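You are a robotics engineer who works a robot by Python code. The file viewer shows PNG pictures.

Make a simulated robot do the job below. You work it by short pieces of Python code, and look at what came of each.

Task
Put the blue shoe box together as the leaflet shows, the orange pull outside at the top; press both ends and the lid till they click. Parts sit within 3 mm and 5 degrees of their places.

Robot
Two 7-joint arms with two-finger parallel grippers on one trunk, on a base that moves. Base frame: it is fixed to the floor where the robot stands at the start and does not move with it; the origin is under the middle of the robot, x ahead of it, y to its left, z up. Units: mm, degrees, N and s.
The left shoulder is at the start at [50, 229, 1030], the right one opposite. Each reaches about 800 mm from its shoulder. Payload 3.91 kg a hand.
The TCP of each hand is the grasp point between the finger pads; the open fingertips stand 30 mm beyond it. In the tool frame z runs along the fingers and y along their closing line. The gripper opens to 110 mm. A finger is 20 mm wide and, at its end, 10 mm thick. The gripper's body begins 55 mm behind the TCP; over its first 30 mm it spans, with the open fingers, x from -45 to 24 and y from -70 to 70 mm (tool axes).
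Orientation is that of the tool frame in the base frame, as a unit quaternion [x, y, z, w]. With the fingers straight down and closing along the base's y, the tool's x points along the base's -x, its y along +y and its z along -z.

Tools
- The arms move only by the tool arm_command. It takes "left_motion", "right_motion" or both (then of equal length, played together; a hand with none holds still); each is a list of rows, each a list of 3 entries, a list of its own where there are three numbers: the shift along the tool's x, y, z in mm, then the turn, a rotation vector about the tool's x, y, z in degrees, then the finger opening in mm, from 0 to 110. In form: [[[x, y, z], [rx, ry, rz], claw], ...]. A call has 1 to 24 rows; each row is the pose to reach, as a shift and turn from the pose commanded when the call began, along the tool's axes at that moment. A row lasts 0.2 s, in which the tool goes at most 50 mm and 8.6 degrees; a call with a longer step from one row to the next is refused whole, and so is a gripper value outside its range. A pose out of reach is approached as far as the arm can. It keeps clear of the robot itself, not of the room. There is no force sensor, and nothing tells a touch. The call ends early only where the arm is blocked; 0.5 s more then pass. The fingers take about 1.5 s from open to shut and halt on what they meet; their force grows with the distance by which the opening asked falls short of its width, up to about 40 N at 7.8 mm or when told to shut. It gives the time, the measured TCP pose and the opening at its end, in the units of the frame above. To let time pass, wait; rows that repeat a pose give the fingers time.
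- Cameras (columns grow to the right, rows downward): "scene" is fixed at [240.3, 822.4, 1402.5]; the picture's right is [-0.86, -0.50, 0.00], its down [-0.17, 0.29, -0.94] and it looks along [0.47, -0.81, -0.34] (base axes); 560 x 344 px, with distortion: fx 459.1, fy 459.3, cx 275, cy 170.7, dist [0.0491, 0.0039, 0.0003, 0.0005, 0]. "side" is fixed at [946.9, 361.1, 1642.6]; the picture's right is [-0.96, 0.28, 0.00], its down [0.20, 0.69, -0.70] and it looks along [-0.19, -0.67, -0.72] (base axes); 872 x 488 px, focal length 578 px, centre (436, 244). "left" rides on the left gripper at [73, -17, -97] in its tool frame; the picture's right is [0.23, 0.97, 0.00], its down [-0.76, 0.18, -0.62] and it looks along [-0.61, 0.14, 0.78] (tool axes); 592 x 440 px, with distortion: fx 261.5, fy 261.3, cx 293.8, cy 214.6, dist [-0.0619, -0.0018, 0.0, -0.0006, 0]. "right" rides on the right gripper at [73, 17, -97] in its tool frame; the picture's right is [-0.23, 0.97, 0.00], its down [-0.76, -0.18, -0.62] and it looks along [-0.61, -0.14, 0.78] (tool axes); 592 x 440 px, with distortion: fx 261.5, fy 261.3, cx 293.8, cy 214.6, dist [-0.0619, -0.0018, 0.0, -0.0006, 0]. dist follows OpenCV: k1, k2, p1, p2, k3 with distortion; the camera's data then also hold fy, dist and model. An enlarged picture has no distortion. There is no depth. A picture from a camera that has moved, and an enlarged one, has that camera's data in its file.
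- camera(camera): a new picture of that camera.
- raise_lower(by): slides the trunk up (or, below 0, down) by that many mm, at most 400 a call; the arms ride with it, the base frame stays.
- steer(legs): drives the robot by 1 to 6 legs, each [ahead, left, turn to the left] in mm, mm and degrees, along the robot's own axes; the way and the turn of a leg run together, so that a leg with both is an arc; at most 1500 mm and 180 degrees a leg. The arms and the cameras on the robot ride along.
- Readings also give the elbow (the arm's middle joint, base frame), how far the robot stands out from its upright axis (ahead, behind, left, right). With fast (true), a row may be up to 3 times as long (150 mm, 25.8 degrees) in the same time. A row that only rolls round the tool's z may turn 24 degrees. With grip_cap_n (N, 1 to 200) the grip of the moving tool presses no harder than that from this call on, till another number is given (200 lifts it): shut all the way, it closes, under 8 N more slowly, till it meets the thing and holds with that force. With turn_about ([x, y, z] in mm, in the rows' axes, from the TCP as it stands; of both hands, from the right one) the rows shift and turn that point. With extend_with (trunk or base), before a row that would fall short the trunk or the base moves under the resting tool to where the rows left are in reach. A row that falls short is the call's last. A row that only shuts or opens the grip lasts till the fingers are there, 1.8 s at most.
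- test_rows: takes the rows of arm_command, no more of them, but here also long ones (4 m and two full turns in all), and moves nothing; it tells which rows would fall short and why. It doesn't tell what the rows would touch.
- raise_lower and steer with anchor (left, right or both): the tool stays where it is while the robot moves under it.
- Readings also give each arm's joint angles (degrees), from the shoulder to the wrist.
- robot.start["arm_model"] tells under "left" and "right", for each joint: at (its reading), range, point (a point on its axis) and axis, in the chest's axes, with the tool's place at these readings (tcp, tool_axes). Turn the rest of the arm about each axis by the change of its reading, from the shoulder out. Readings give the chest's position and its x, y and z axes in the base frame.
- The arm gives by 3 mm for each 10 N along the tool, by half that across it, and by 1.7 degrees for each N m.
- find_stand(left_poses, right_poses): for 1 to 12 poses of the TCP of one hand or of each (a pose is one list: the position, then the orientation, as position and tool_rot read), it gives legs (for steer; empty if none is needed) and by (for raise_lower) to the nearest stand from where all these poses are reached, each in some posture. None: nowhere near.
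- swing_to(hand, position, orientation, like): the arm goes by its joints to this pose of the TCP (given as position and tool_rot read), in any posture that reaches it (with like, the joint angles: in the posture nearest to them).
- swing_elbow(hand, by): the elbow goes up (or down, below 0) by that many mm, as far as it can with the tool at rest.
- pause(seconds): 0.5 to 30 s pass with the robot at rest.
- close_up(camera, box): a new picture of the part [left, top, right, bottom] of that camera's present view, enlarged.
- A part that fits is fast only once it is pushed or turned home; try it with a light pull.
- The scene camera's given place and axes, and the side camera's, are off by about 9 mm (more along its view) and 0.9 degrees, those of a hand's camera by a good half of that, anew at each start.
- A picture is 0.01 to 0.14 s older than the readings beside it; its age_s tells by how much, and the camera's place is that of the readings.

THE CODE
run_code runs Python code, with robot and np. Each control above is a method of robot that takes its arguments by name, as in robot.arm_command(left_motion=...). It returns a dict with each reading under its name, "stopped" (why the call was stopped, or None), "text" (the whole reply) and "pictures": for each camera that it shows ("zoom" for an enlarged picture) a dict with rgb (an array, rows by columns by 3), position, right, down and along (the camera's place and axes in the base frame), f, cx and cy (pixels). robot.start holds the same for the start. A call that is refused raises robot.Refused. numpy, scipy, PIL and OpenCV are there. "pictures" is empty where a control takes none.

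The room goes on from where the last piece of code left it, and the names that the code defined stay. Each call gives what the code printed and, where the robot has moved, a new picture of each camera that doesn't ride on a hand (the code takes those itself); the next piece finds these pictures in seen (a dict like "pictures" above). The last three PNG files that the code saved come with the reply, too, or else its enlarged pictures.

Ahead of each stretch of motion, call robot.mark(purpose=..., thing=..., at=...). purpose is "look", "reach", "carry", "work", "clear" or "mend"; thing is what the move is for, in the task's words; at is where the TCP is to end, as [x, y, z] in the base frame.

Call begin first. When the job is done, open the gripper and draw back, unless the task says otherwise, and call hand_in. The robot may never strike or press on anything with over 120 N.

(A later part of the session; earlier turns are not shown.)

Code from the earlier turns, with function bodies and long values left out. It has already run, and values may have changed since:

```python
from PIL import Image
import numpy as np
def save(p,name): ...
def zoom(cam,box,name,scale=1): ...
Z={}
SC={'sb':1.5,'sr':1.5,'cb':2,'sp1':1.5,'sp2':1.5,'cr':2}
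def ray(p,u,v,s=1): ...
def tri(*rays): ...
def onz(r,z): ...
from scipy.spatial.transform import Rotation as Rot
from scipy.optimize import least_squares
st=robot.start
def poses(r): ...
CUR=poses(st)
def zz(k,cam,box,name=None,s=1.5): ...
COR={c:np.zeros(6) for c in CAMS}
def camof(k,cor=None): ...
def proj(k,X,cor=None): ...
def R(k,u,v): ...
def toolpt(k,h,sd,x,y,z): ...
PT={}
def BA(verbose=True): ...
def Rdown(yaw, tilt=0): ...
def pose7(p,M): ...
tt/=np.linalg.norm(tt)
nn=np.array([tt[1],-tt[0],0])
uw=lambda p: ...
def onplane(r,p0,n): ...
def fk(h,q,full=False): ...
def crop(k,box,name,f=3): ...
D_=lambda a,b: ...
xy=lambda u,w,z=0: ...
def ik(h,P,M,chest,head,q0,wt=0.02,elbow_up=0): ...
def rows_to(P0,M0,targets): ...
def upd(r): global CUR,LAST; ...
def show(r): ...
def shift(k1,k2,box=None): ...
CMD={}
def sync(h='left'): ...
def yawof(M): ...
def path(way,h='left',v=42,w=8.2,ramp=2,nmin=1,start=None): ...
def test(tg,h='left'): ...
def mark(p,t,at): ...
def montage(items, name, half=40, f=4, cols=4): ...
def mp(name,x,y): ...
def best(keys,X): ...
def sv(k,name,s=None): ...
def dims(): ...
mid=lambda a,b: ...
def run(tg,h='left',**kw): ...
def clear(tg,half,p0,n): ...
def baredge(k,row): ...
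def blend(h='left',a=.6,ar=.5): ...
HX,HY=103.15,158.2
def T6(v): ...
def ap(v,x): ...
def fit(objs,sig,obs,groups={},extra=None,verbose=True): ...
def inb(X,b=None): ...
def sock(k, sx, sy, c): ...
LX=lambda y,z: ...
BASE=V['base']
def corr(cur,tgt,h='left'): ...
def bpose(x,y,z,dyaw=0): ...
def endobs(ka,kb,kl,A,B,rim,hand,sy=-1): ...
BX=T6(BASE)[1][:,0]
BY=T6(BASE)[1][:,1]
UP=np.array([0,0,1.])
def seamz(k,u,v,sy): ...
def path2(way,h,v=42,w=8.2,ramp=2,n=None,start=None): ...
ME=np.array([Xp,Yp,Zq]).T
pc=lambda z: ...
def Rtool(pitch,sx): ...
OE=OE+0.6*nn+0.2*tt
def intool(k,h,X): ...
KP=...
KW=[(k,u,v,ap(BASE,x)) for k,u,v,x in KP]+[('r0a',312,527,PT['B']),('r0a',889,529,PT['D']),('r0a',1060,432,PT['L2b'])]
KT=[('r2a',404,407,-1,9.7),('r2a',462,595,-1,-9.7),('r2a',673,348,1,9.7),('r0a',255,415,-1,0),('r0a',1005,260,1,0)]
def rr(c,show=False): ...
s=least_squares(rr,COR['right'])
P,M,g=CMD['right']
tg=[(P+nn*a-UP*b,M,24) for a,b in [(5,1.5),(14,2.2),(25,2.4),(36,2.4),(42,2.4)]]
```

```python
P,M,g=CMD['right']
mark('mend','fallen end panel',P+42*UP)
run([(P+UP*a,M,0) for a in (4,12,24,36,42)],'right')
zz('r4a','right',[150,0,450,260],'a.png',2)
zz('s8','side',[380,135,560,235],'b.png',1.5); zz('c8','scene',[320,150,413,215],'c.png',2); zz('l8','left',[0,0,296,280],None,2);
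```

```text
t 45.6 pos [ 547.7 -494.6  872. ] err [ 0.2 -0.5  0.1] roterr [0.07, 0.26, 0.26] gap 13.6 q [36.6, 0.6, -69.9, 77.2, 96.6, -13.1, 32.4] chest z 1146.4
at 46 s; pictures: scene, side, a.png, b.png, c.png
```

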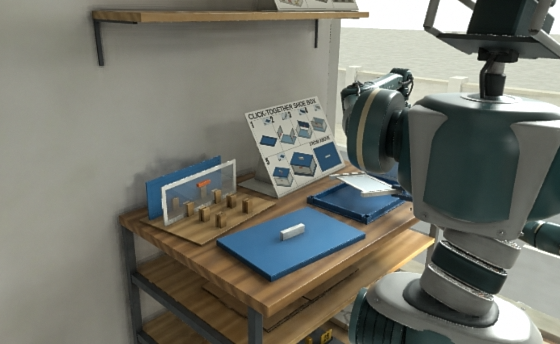

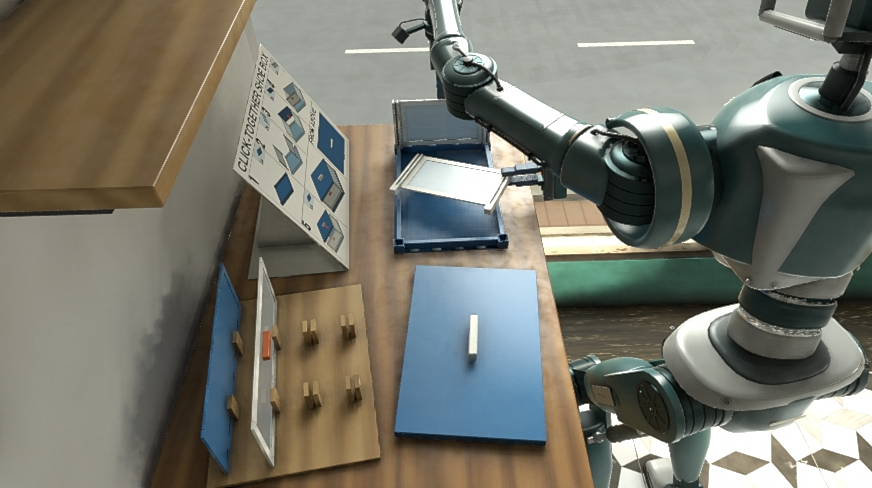

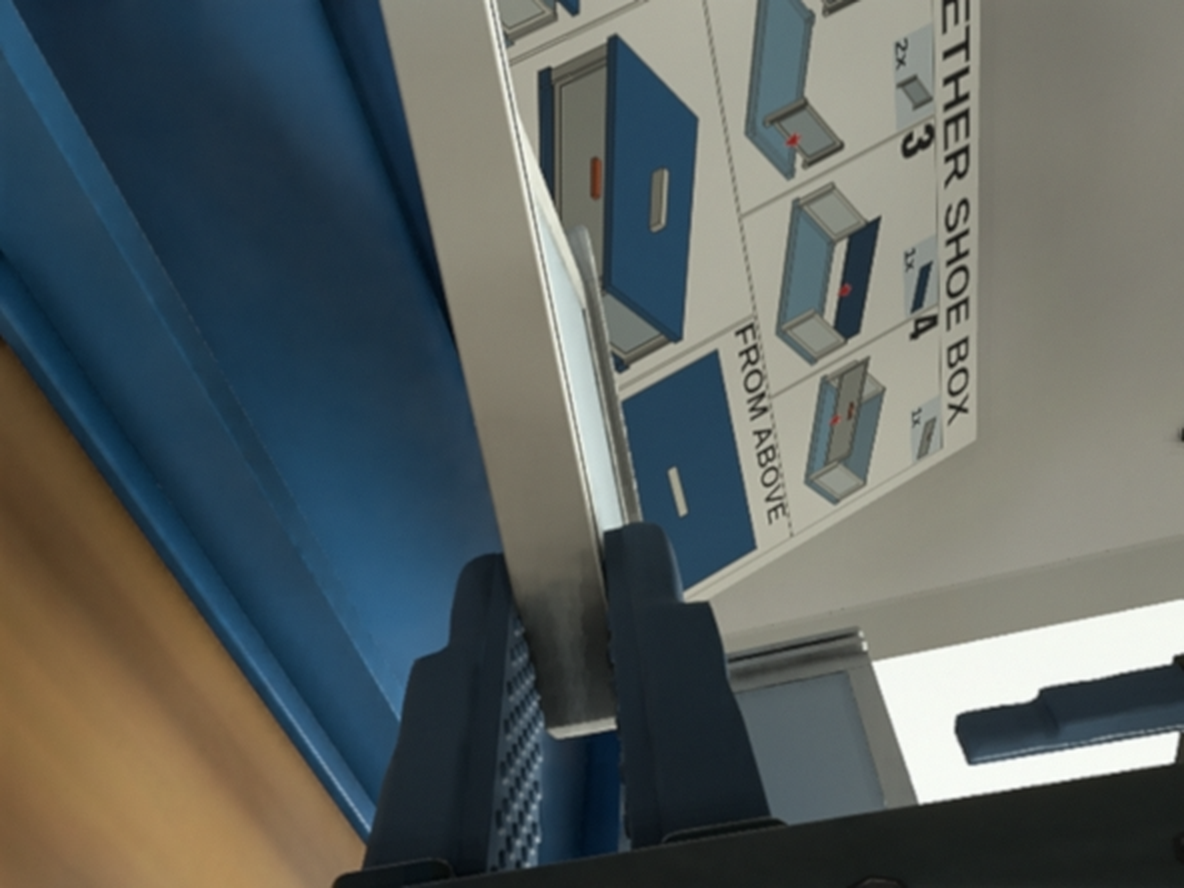

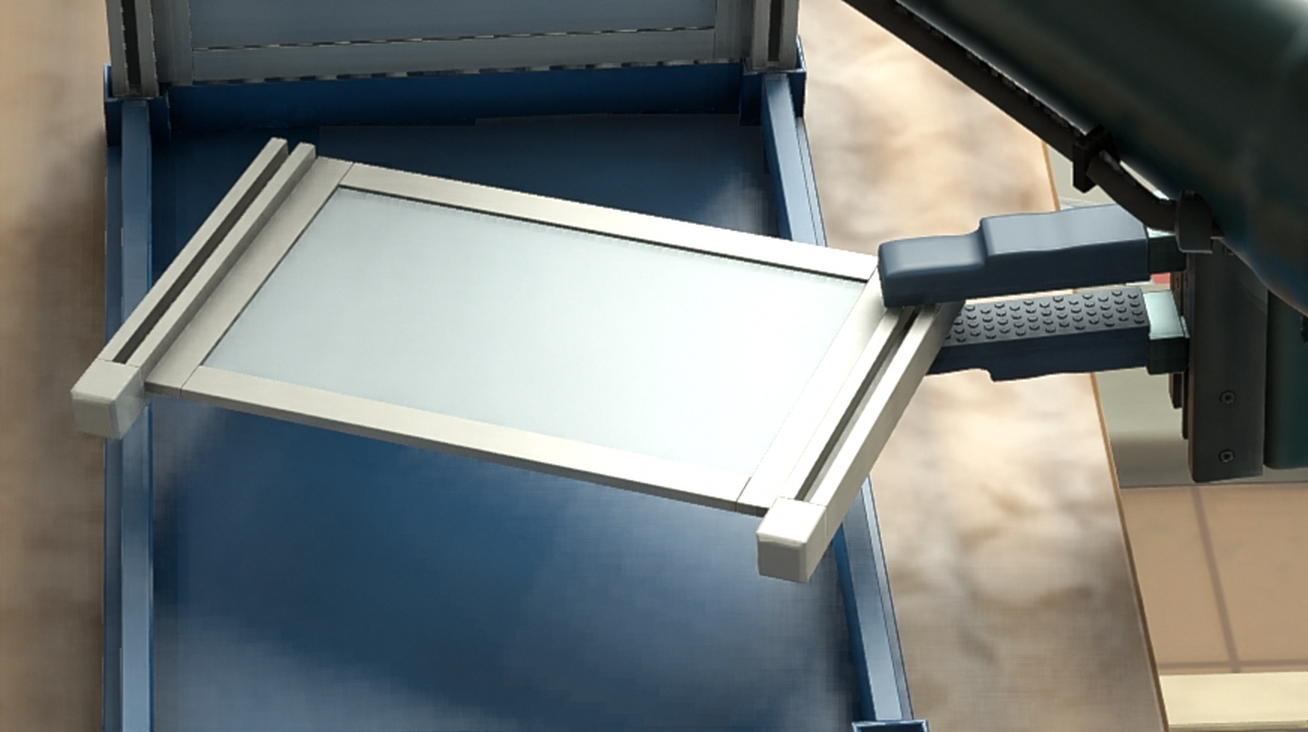

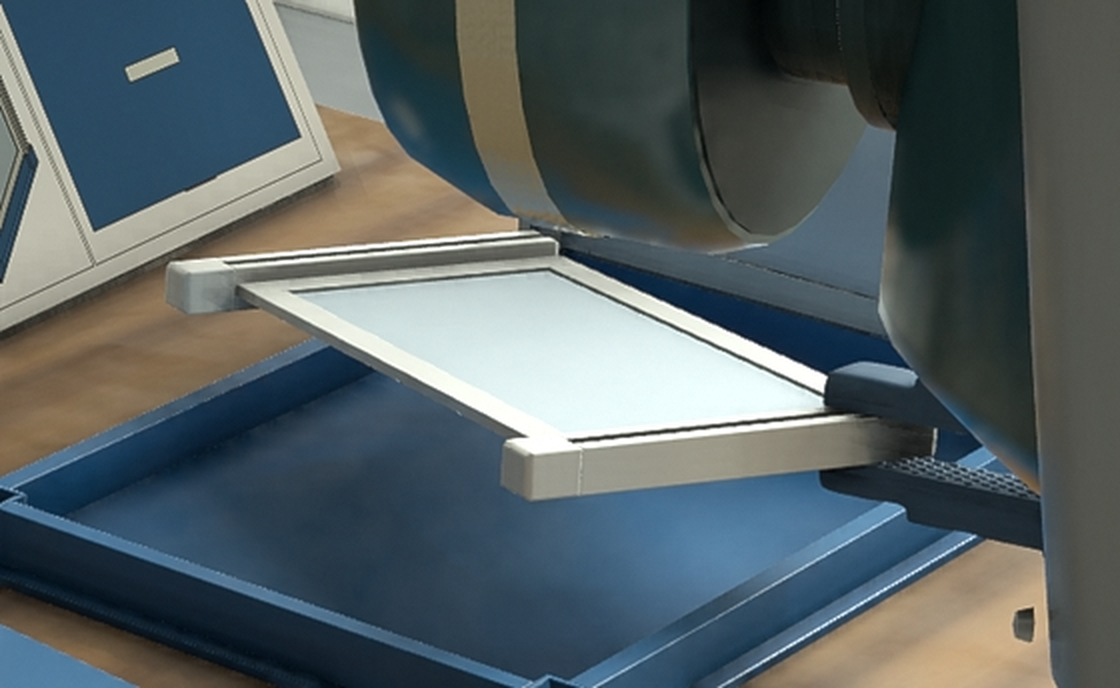

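```python
def to6(p,M):
    z=M[:,2]; ax=np.cross(UP,z); an=np.arctan2(np.linalg.norm(ax),z[2]); Rt=Rot.from_rotvec(ax/max(np.linalg.norm(ax),1e-12)*an).as_matrix()
    Rz=Rt.T@M; yw=np.degrees(np.arctan2(Rz[1,0],Rz[0,0])); rv=np.degrees(Rot.from_matrix(Rz.T@M).as_rotvec()); return np.r_[p,rv[:2],yw]
o=[('e','s8',341,186,(84,2,126)),('e','s8',868,282,(-84,2,126)),('e','s8',201,366,(84,2,30)),('e','s8',749,478,(-84,2,30)),('e','s8',777,498,(-96.15,7,18)),('e','s8',827,506,(-110.15,7,18)),('e','s8',98,360,(110.15,7,18)),('e','s8',141,367,(96.15,7,18)),
('e','c8',549,268,(84,2,126)),('e','c8',287,291,(84,2,30)),('e','c8',581,450,(-110.15,7,18)),('e','c8',233,265,(96.15,7,18))]
V=fit({'e':to6(OE+35*UP,ME)},{'e':[50]*6},o); pe,Me=T6(V['e'])
Pr,Mr,_=CUR['right']; np.set_printoptions(precision=3); print(Mr.T@Me, Mr.T@(ap(V['e'],(-HX,0,120))-Pr)); np.set_printoptions(precision=1)
eU=bpose(0,0,26); pu,MU=T6(eU)
Pc,Mc,_=CMD['right']; Tm=Me.T@Mc; Tp=Me.T@(Pc-pe)   # tool in panel frame
top0=ap(V['e'],(0,0,138)); top1=ap(eU,(0,0,138)); rv=Rot.from_matrix(MU@Me.T).as_rotvec(); print('turn',np.degrees(np.linalg.norm(rv)))
n=18; tgR=[]; low=[]
sp=np.array([min(1,(i+1)/3,(n-i)/3) for i in range(n)]); S=np.cumsum(sp)/sp.sum()
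for s_ in S:
    Mi=Rot.from_rotvec(rv*s_).as_matrix()@Me; tp=top0+(top1-top0)*s_; tp[2]=top0[2]+(top1[2]-top0[2])*np.sin(s_*np.pi/2)
    pi=tp-Mi@np.array([0,0,138.]); tgR.append((pi+Mi@Tp,Mi@Tm,0))
    cs=np.array([pi+Mi@np.array([a,b,c]) for a in(-110,110) for b in(-7,7) for c in(0,138)]); low.append((round(cs[:,2].min()),round(cs[:,2].max()),round((cs@tt).min())))
print(low)
blend('left')
Pl,Ml,_=CMD['left']
tgL=path2([(Pl+[0,0,30]+15*tt,Ml,40),(top1+UP*52,Rdown(346.6),40)],'left',n=n)
print(len(tgL),[uw(t[0]).round().tolist() for t in tgL[::3]])
print(robot.test_rows(left_motion=rows_to(Pl,Ml,tgL),right_motion=rows_to(Pc,Mc,tgR))['text'])
```

```text
e [721.8, -470.13, 864.88, 92.0, 8.23, -45.09] +- [0.11, 0.26, 0.24, 0.13, 0.12, 0.12]
groups [] big [('e', 's8', 868, 282, [0.61, 0.1]), ('e', 's8', 749, 478, [0.55, -0.05]), ('e', 's8', 827, 506, [-0.12, 0.5]), ('e', 'c8', 233, 265, [0.77, 1.21])]
[[-0.428  0.014 -0.904]
 [ 0.032  0.999 -0.   ]
 [ 0.903 -0.029 -0.428]] [ 2.704 -1.471 18.144]
turn 96.47193289905276
[(848, 880, -444), (850, 885, -442), (851, 895, -438), (852, 904, -435), (852, 914, -431), (849, 927, -427), (846, 939, -422), (844, 949, -418), (842, 959, -413), (841, 967, -408), (840, 974, -403), (840, 980, -398), (840, 984, -393), (841, 986, -388), (842, 987, -383), (844, 987, -378), (846, 986, -377), (847, 985, -378)]
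18 [[802.0, -524.0, 992.0], [802.0, -511.0, 1018.0], [801.0, -479.0, 1028.0], [800.0, -446.0, 1033.0], [799.0, -413.0, 1036.0], [798.0, -380.0, 1037.0]]
every row is in reach
at 46 s; pictures: scene, side
```

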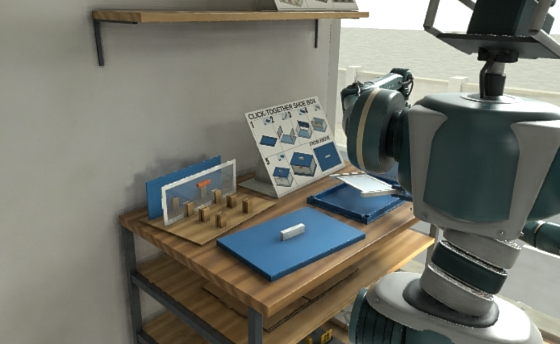

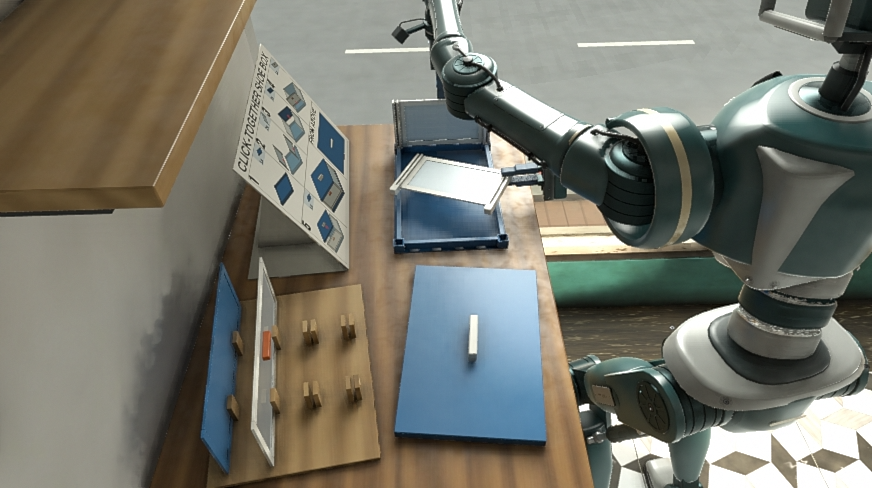

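```python
def rep(r):
    for h in('left','right'):
        P,M,g=CUR[h]; Pc,Mc,gc=CMD[h]
        print(h,'t',r['time_s'],'uw',uw(P),'err',P-Pc,'roterr',np.round(np.degrees(Rot.from_matrix(M@Mc.T).as_rotvec()),2).tolist(),'gap',g,'q',r[h+'_joint angles'])
def run2(tl,tr,**kw):
    n=max(len(tl),len(tr)); tl=tl+[tl[-1]]*(n-len(tl)); tr=tr+[tr[-1]]*(n-len(tr))
    for i in range(0,n,24):
        a,b=tl[i:i+24],tr[i:i+24]
        r=upd(robot.arm_command(left_motion=rows_to(*CMD['left'][:2],a),right_motion=rows_to(*CMD['right'][:2],b),**kw)); CMD['left']=a[-1];CMD['right']=b[-1]
        extra={k:v for k,v in r.items() if k not in st and k!='pictures' and 'joints allow' not in k}
        if r['stopped'] or extra: print('!!',r['stopped'],extra)
        if r['stopped']: break
    rep(r); return r
mark('mend','fallen end panel',tgR[-1][0])
run2(tgL,tgR)
zz('l9','left',[150,0,450,280],'a.png',2); zz('s9','side',[380,110,560,235],'b.png',1.5); zz('r9','right',[150,0,450,260],'c.png',2);
```

```text
left t 49.4 uw [ 797.5 -367.4 1037.3] err [0.3 1.1 0.5] roterr [-0.13, -0.1, -0.27] gap 40.9 q [89.4, 63.4, -74.7, 92.3, -89.7, 104.7, 107.3]
right t 49.4 uw [ 679.5 -366.8  977. ] err [1.3 1.9 0.3] roterr [0.1, 0.13, -0.12] gap 13.5 q [75.3, -1.2, -89.2, 81.6, 62.9, -24.8, 14.0]
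at 49 s; pictures: scene, side, a.png, b.png, c.png
```

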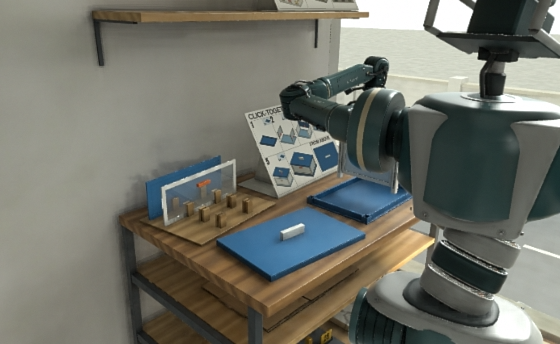

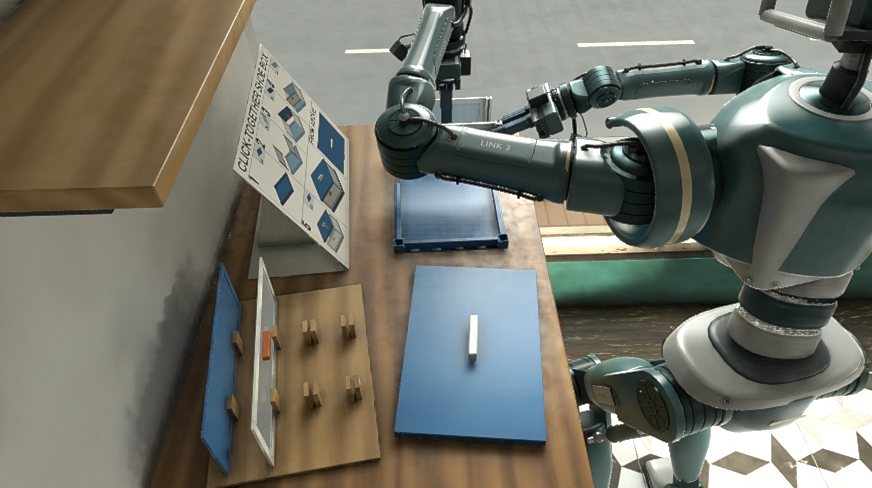

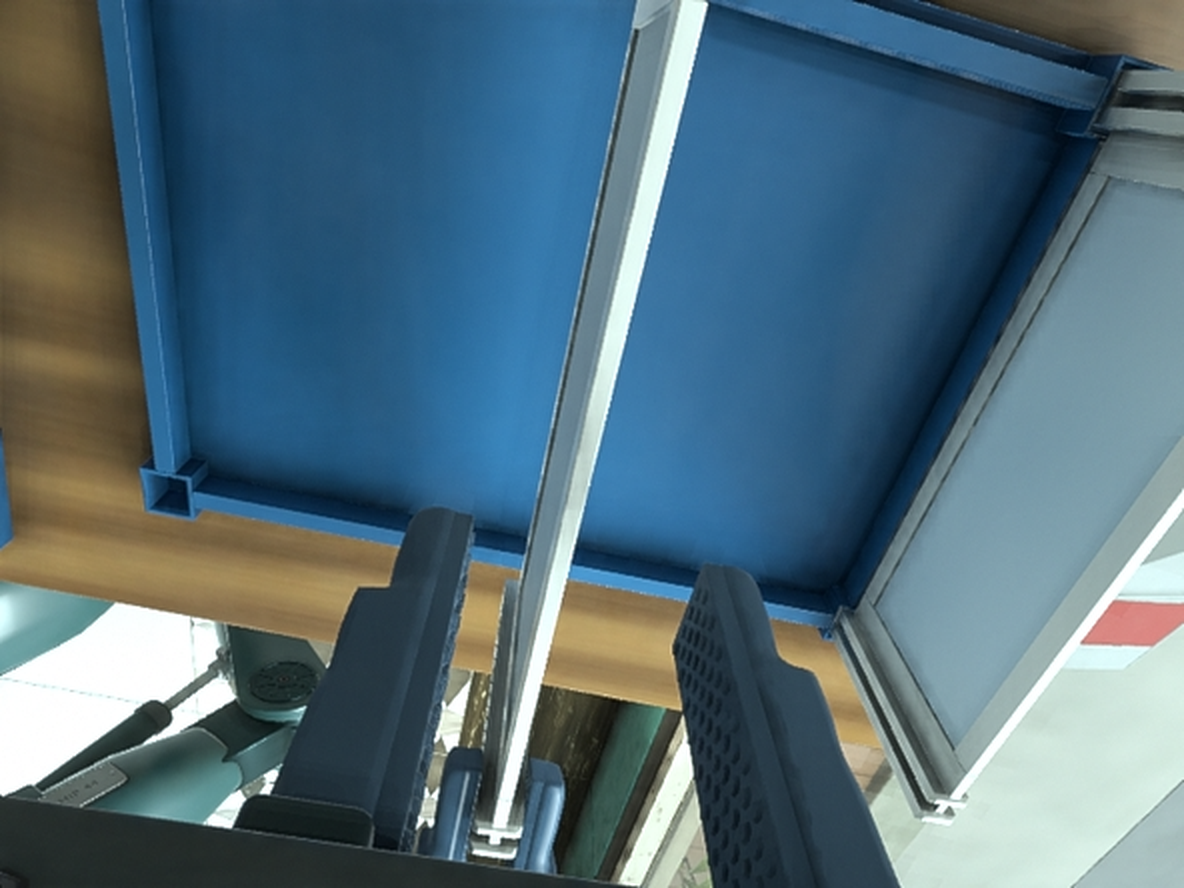

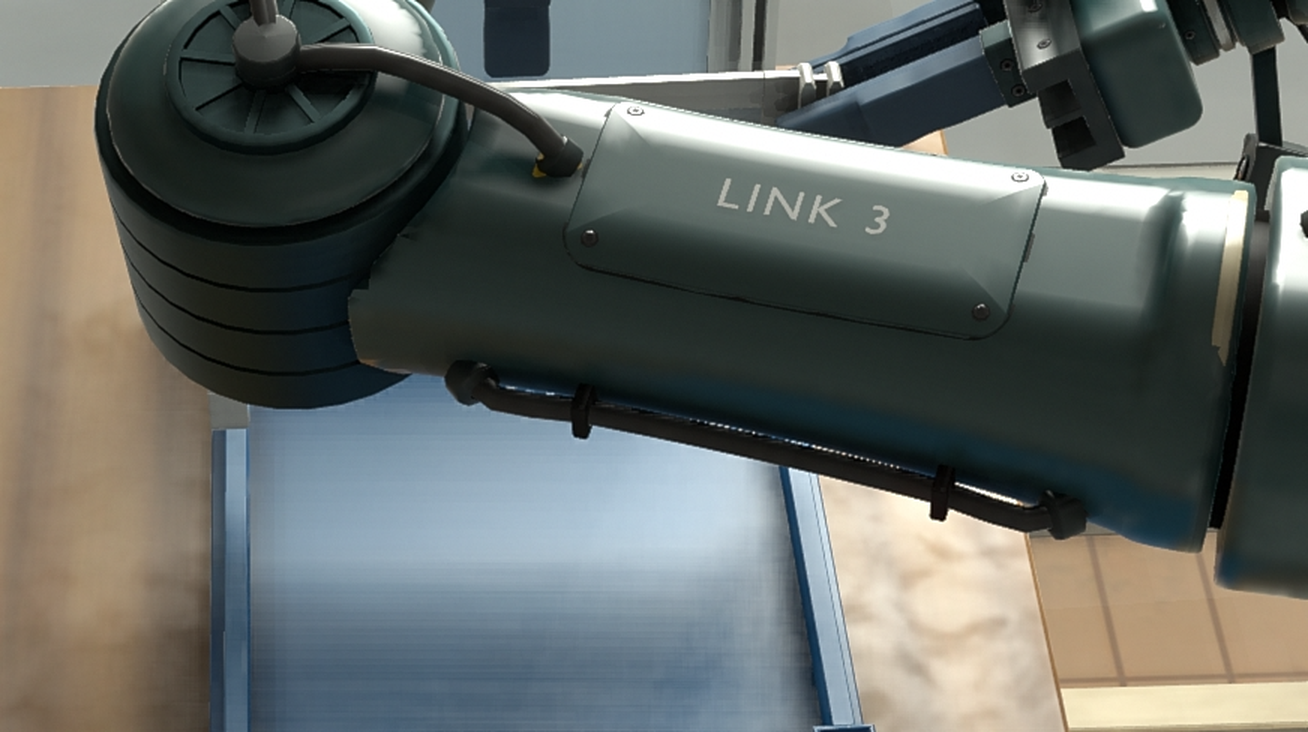

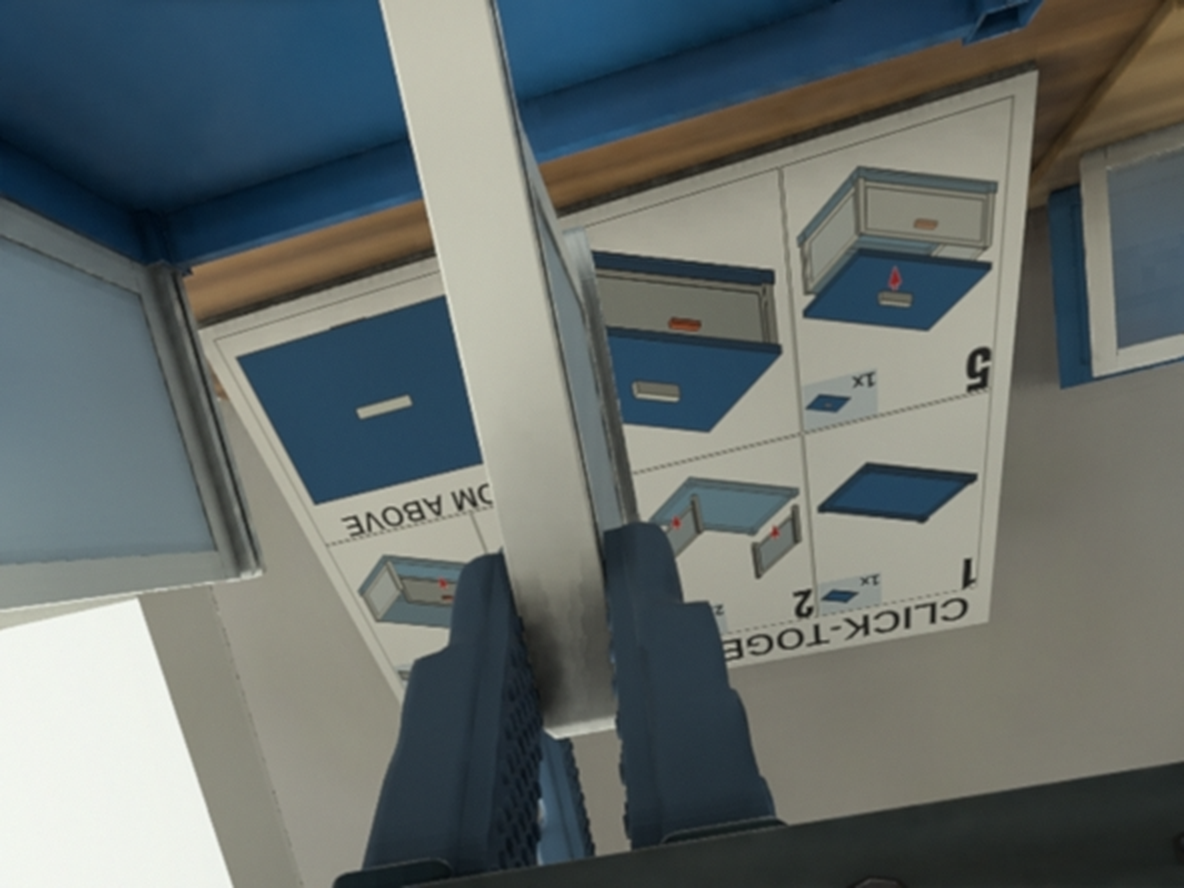

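```python
o=[('e','l9',683,5,*LX(2,138)),('e','l9',497,815,*LX(2,138)),('e','l9',708,8,*LX(-2,138)),('e','l9',512,815,*LX(-2,138)),('e','l9',632,32,*LX(2,18)),('e','l9',524,560,*LX(2,18)),('e','l9',496,838,(-HX,0,138)),('e','l9',638,30,(84,2,30)),
('e','s9',765,74,(-84,0,138)),('e','s9',520,82,*LX(-2,138)),('e','s9',212,430,(HX+7,7,.6)),('e','s9',248,429,(HX-7,7,.6))]
V=fit({'e':eU},{'e':[5,5,5,3,2,3]},o,{'l9':0})
print(inb(ap(V['e'],(0,0,138))),inb(CUR['left'][0]))
o2=[x for x in o if x[1]=='l9']; V2=fit({'e':V['e']},{'e':[5,5,.5,3,.5,3]},o2); print(inb(ap(V2['e'],(0,0,138))))
```

```text
e [680.86, -554.25, 846.34, 0.12, -0.19, -12.99] +- [0.31, 0.76, 0.55, 0.16, 0.14, 0.17]
groups [0.04, 0.09, 0.01, 0.33, -0.48, 0.65] big [('e', 'l9', 638, 30, [-0.59, -0.25]), ('e', 's9', 248, 429, [0.69, -0.11])]
[  0.2   2.4 163.5] [  0.    1.1 216.5]
e [680.32, -553.29, 845.85, 0.2, -0.04, -13.05] +- [0.4, 0.24, 0.38, 0.12, 0.5, 0.09]
groups [] big [('e', 'l9', 638, 30, [-0.59, -0.26])]
[ -0.1   3.1 163.1]
at 49 s; pictures: none, as the robot has not moved
```

```python
blend('left',.7,.6)
G=ap(V2['e'],(0,0,125)); Mh=Rdown(346.95)
mark('mend','fallen end panel',G)
tg=path([(G+30*UP,Mh,32),(G,Mh,20)],v=25)
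run(tg+[(G,Mh,0)])
rep(LAST)
zz('g3l','left',[190,100,410,280],'a.png',2); print([baredge('g3l',r_) for r_ in (10,80,150)])
zz('r10','right',[150,0,450,260],'b.png',1);
```

```text
t 51.5 pos [ 679.9 -553.1  970.7] err [-0.2  0.6 -0.2] roterr [0.09, -0.24, -0.04] gap 3.5 q [81.9, 65.3, -77.0, 94.9, -93.0, 95.9, 108.0] chest z 1147.2
left t 51.5 uw [ 796.9 -364.8  970.7] err [-0.2  0.6 -0.2] roterr [0.09, -0.24, -0.04] gap 3.5 q [81.9, 65.3, -77.0, 94.9, -93.0, 95.9, 108.0]
right t 51.5 uw [ 681.  -366.2  976.3] err [ 2.9  2.1 -0.4] roterr [-0.21, -0.08, 0.11] gap 13.5 q [75.1, -1.1, -89.2, 81.7, 62.5, -24.6, 14.0]
[np.float64(406.05), np.float64(382.78), np.float64(359.34)]
at 52 s; pictures: scene, side, a.png, b.png
```

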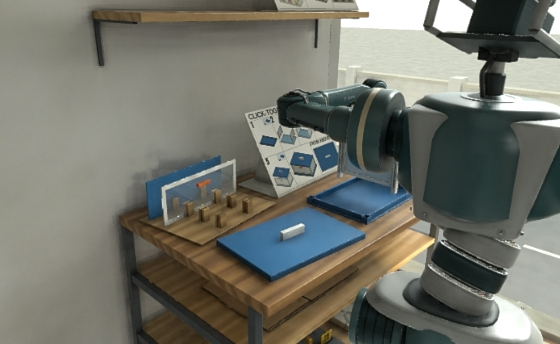

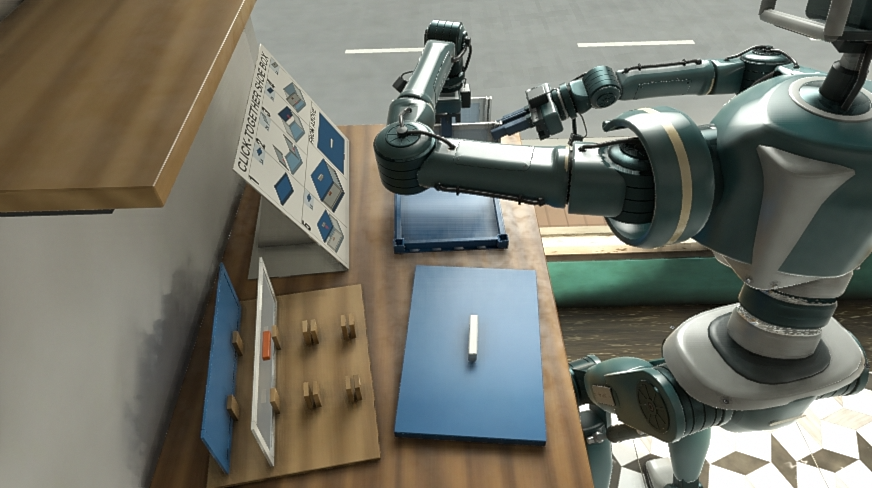

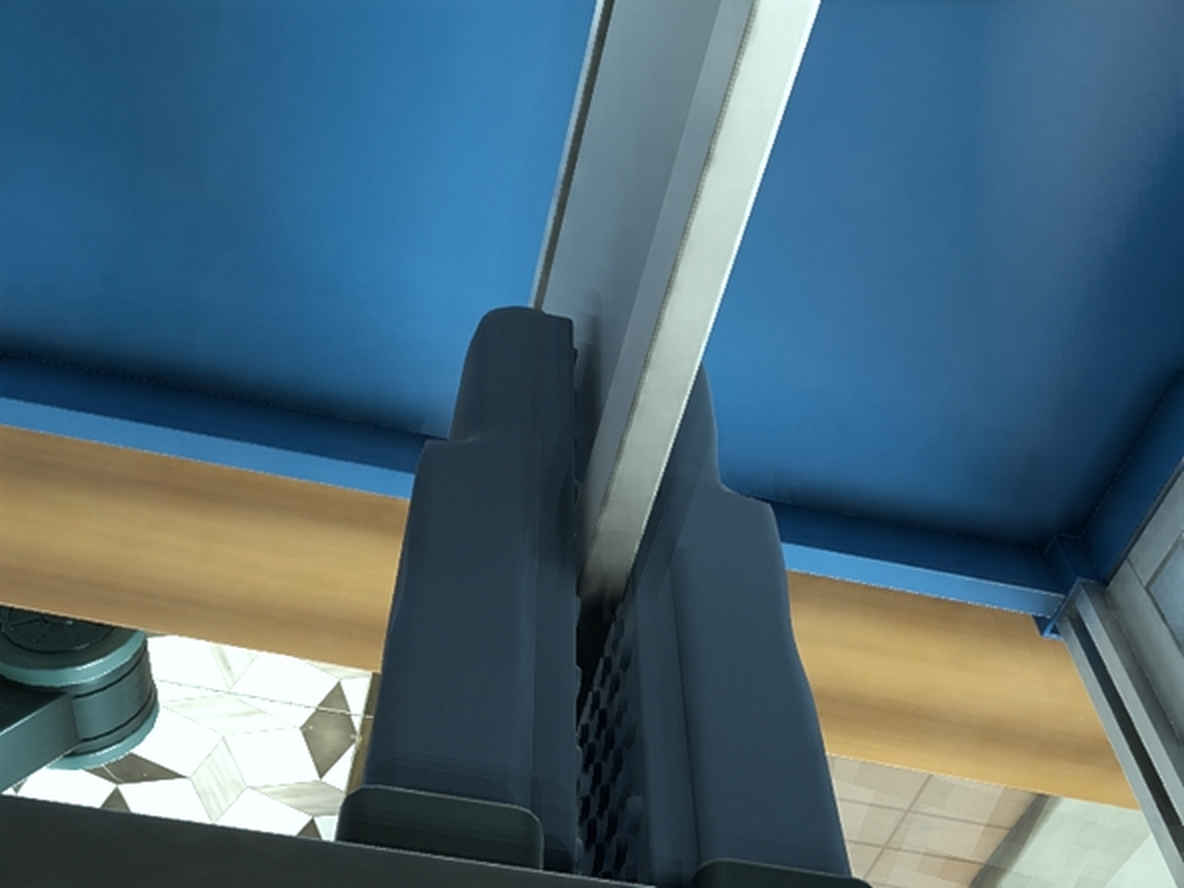

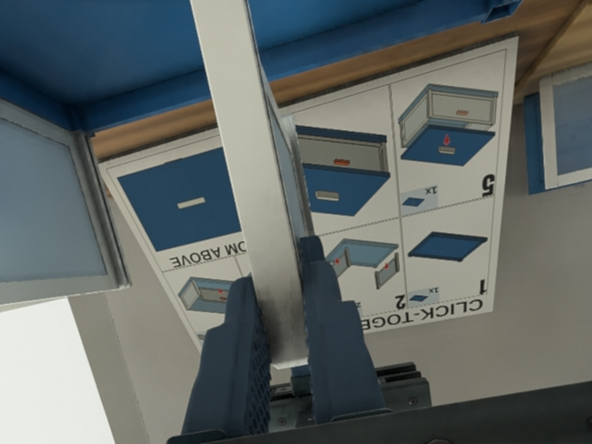

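```python
blend('right',.7,.6)
Pr,Mr,_=CMD['right']; zr=Mr[:,2]
def Rpark(pitch):
    z=nn*np.cos(np.radians(pitch))-UP*np.sin(np.radians(pitch)); y=tt.copy(); return np.array([np.cross(y,z),y,z]).T
print(np.round(Mr.T@Rpark(25),2).tolist())
Ppark=xy(548,-367,1015)
tgR=[(Pr,Mr,30),(Pr-zr*4,Mr,42)]+path2([(Pr-zr*50,Mr,70),(Ppark,Rpark(43),110)],'right',v=25,w=5,start=(Pr-zr*4,Mr,42))
Pl,Ml,_=CMD['left']
Hn=ap(BASE,(0,HY,124.4+7))
tgL=[(Pl,Ml,0)]*5+path([(Hn-25*BY+14*UP,Rdown(346.6),0),(Hn,Rdown(346.6),0)],v=22)
print(len(tgR),len(tgL))
n=max(len(tgL),len(tgR)); a=tgL+[tgL[-1]]*(n-len(tgL)); b=tgR+[tgR[-1]]*(n-len(tgR))
t=robot.test_rows(left_motion=rows_to(Pl,Ml,a),right_motion=rows_to(Pr,Mr,b))['text']; print(t)
if t.startswith('every'):
    mark('carry','first end panel',Hn-25*UP)
    run2(tgL,tgR)
    zz('r11','right',[0,0,592,440],'a.png',2); zz('n1c','scene',[295,160,388,230],'b.png',2); zz('n1la','left',[260,0,400,104],'c.png',2)
```

```text
[[1.0, 0.0, -0.0], [-0.0, 1.0, 0.01], [0.0, -0.01, 1.0]]
11 15
every row is in reach
left t 55.4 uw [ 793.4 -209.6  952. ] err [-0.8  0.9 -0.2] roterr [0.1, -0.13, 0.31] gap 3.4 q [76.6, 94.3, -78.4, 124.8, -90.2, 88.1, 109.5]
right t 55.4 uw [ 546.7 -369.  1015.2] err [-1.8 -1.6  0.2] roterr [0.16, -0.31, -0.04] gap 108.6 q [88.2, 17.8, -88.6, 104.7, 78.8, -44.9, 13.5]
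at 55 s; pictures: scene, side, a.png, b.png, c.png
```

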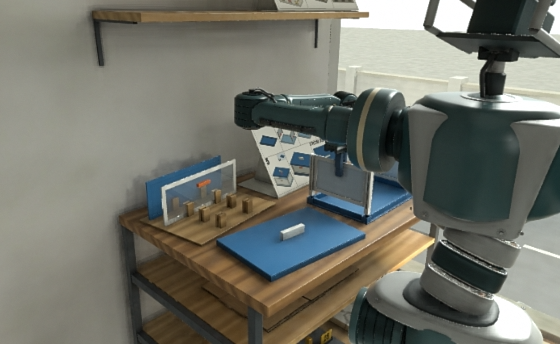

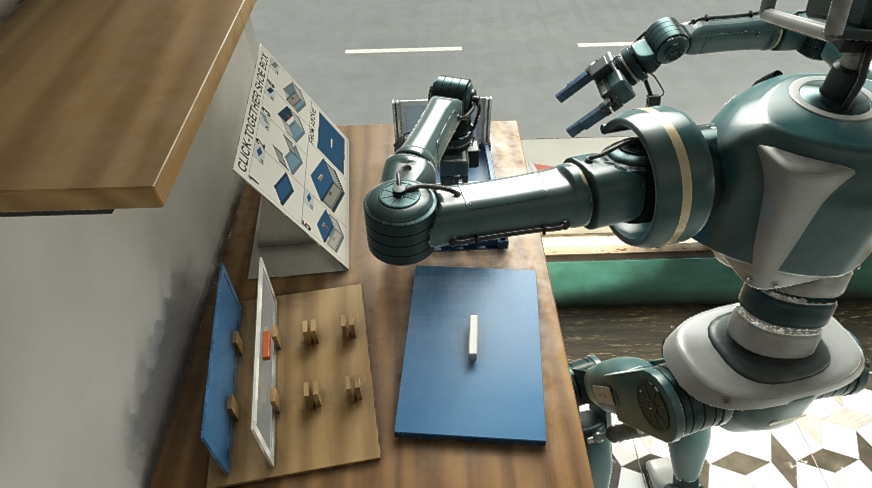

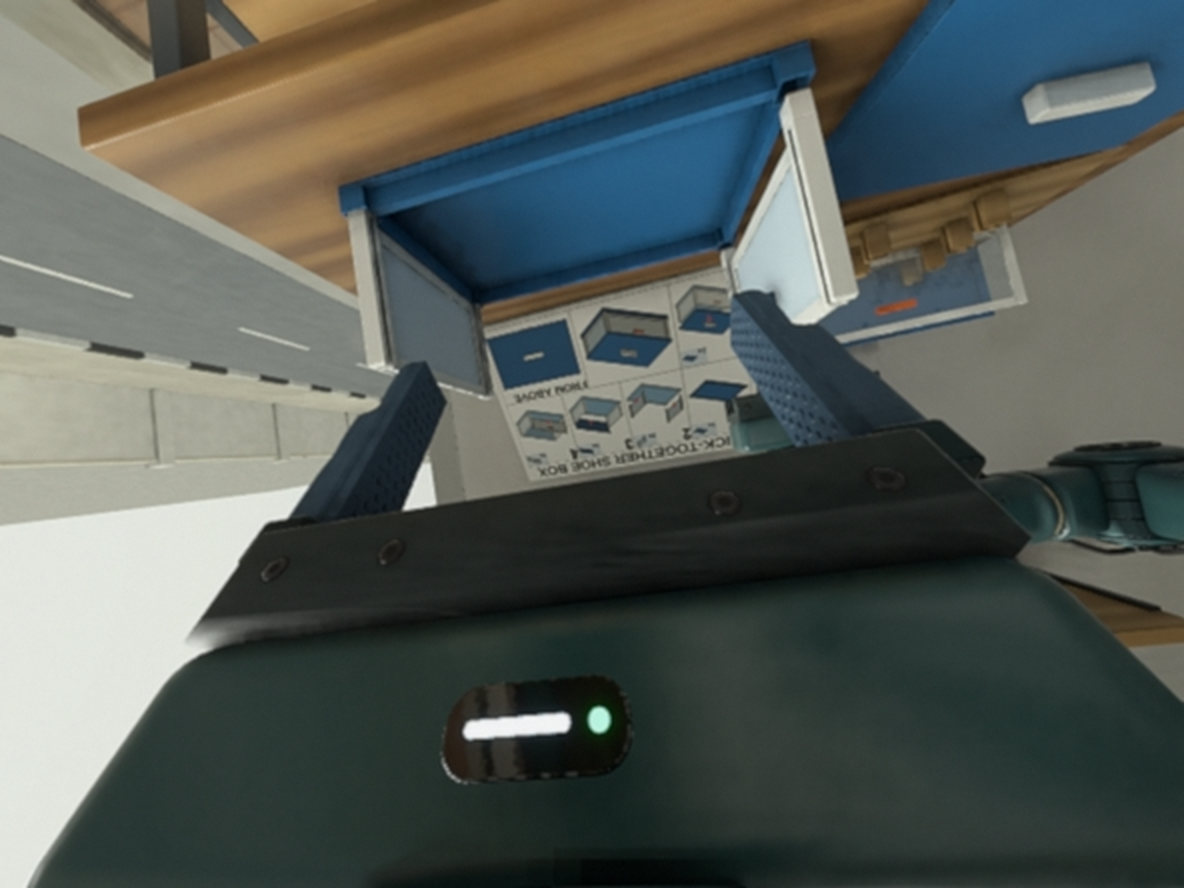

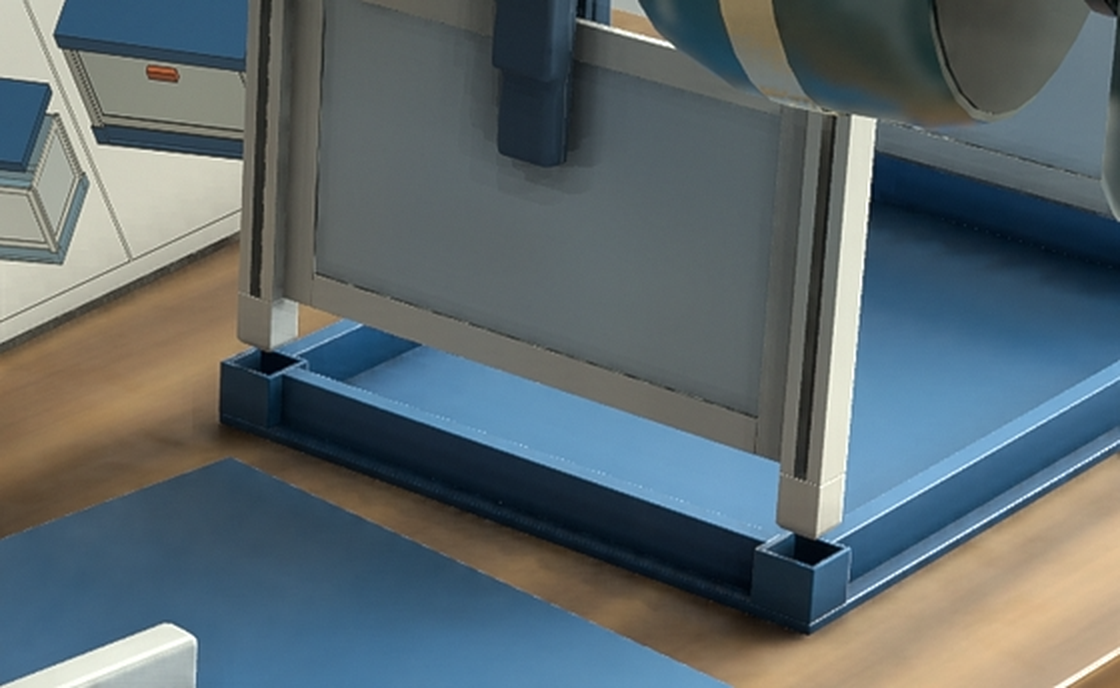

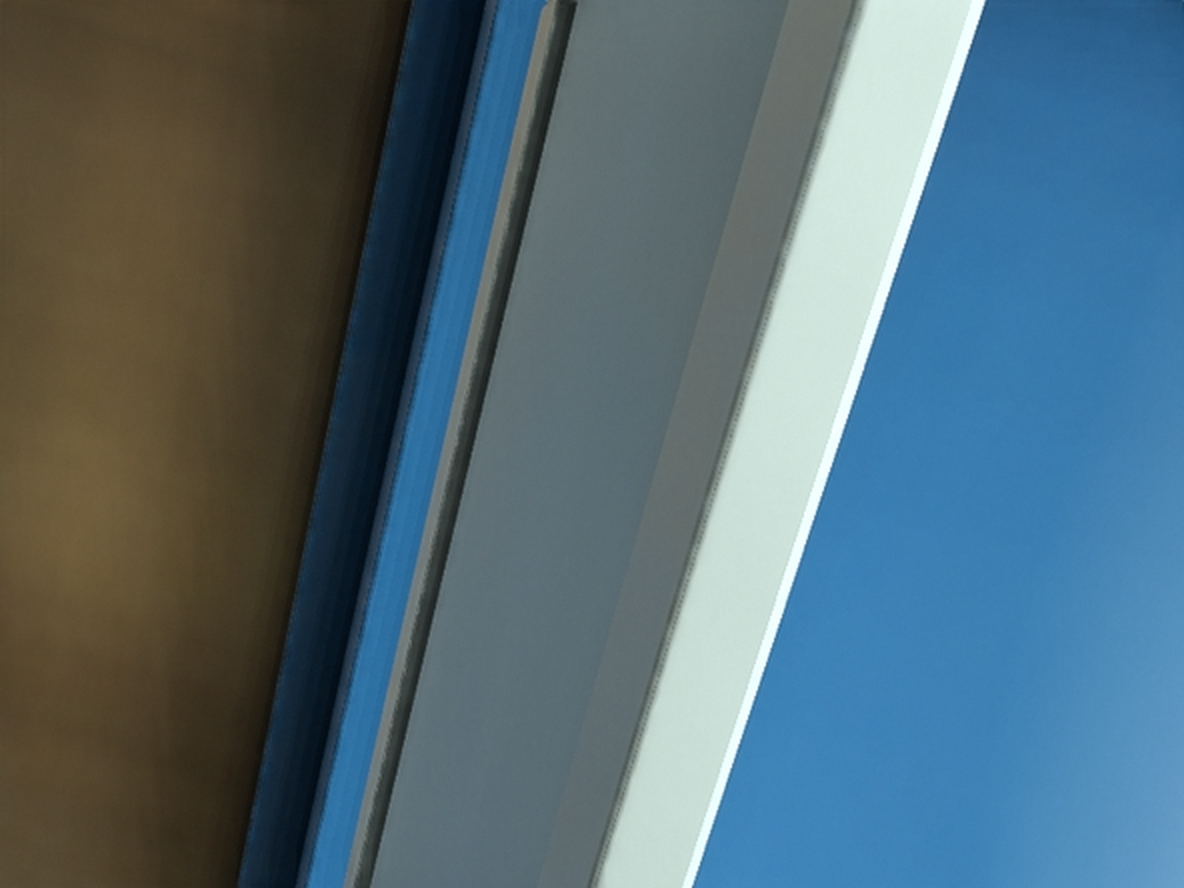

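```python
def boxat(cam,Xw,half):
    k={'scene':'call','side':'sall'}.get(cam)
    if k is None: zz('_t',cam,[0,0,592,440],None,1); k='_t'
    o,M=camof(k); q=(np.asarray(Xw)-o)@M; x,y=q[:2]/q[2]; r2=x*x+y*y
    f,cx,cy,k1,k2={'scene':(459.1,275,170.7,.0491,.0039),'side':(578,436,244,0,0)}.get(cam,(261.5,293.8,214.6,-.0619,-.0018))
    d=1+k1*r2+k2*r2*r2; u,v=cx+f*x*d,cy+f*y*d
    return [int(u-half),int(v-half*.55),int(u+half),int(v+half*.55)]
def side_by(keys,name):
    ims=[Image.fromarray(Z[k]['rgb']).resize((int(Z[k]['rgb'].shape[1]*SC[k]),int(Z[k]['rgb'].shape[0]*SC[k])),Image.LANCZOS) for k in keys]
    W=Image.new('RGB',(sum(i.width for i in ims),max(i.height for i in ims))); x=0
    for i in ims: W.paste(i,(x,0)); x+=i.width
    W.save(name)
zz('n1rD','right',boxat('right',ap(BASE,(-HX,HY,5)),36),'a.png',2)
zz('n1cC','scene',boxat('scene',ap(BASE,(HX-5,HY,5)),20),'b.png',2)
zz('n1cD','scene',boxat('scene',ap(BASE,(-HX,HY,5)),20),'c.png',2);
```

```text
Traceback (most recent call last):
  File "code56", line 13, in <module>
    zz('n1rD','right',boxat('right',ap(BASE,(-HX,HY,5)),36),'a.png',2)
    ~~^^^^^^^^^^^^^^^^^^^^^^^^^^^^^^^^^^^^^^^^^^^^^^^^^^^^^^^^^^^^^^^^
  File "code9", line 8, in zz
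    r=robot.close_up(camera=cam,box=box); p=r['pictures']['zoom']
Refused: -9 is not a number from 0 to 440
at 55 s; pictures: 194_zoom.png
```

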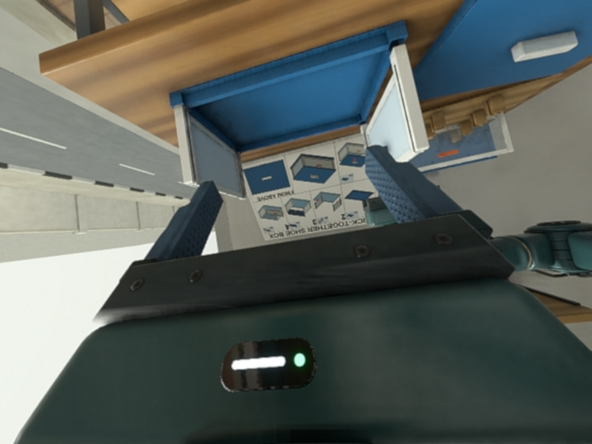

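```python
_boxat=boxat
def boxat(cam,Xw,half):
    b=_boxat(cam,Xw,half); W,H={'scene':(560,344),'side':(872,488)}.get(cam,(592,440))
    dx=max(0,-b[0])-max(0,b[2]-W); dy=max(0,-b[1])-max(0,b[3]-H); return [b[0]+dx,b[1]+dy,b[2]+dx,b[3]+dy]
zz('n1rD','right',boxat('right',ap(BASE,(-HX,HY,5)),36),'a.png',2)
zz('n1cC','scene',boxat('scene',ap(BASE,(HX-5,HY,5)),20),'b.png',2)
zz('n1cD','scene',boxat('scene',ap(BASE,(-HX,HY,5)),20),'c.png',2);
```

```text
at 55 s; pictures: a.png, b.png, c.png
```

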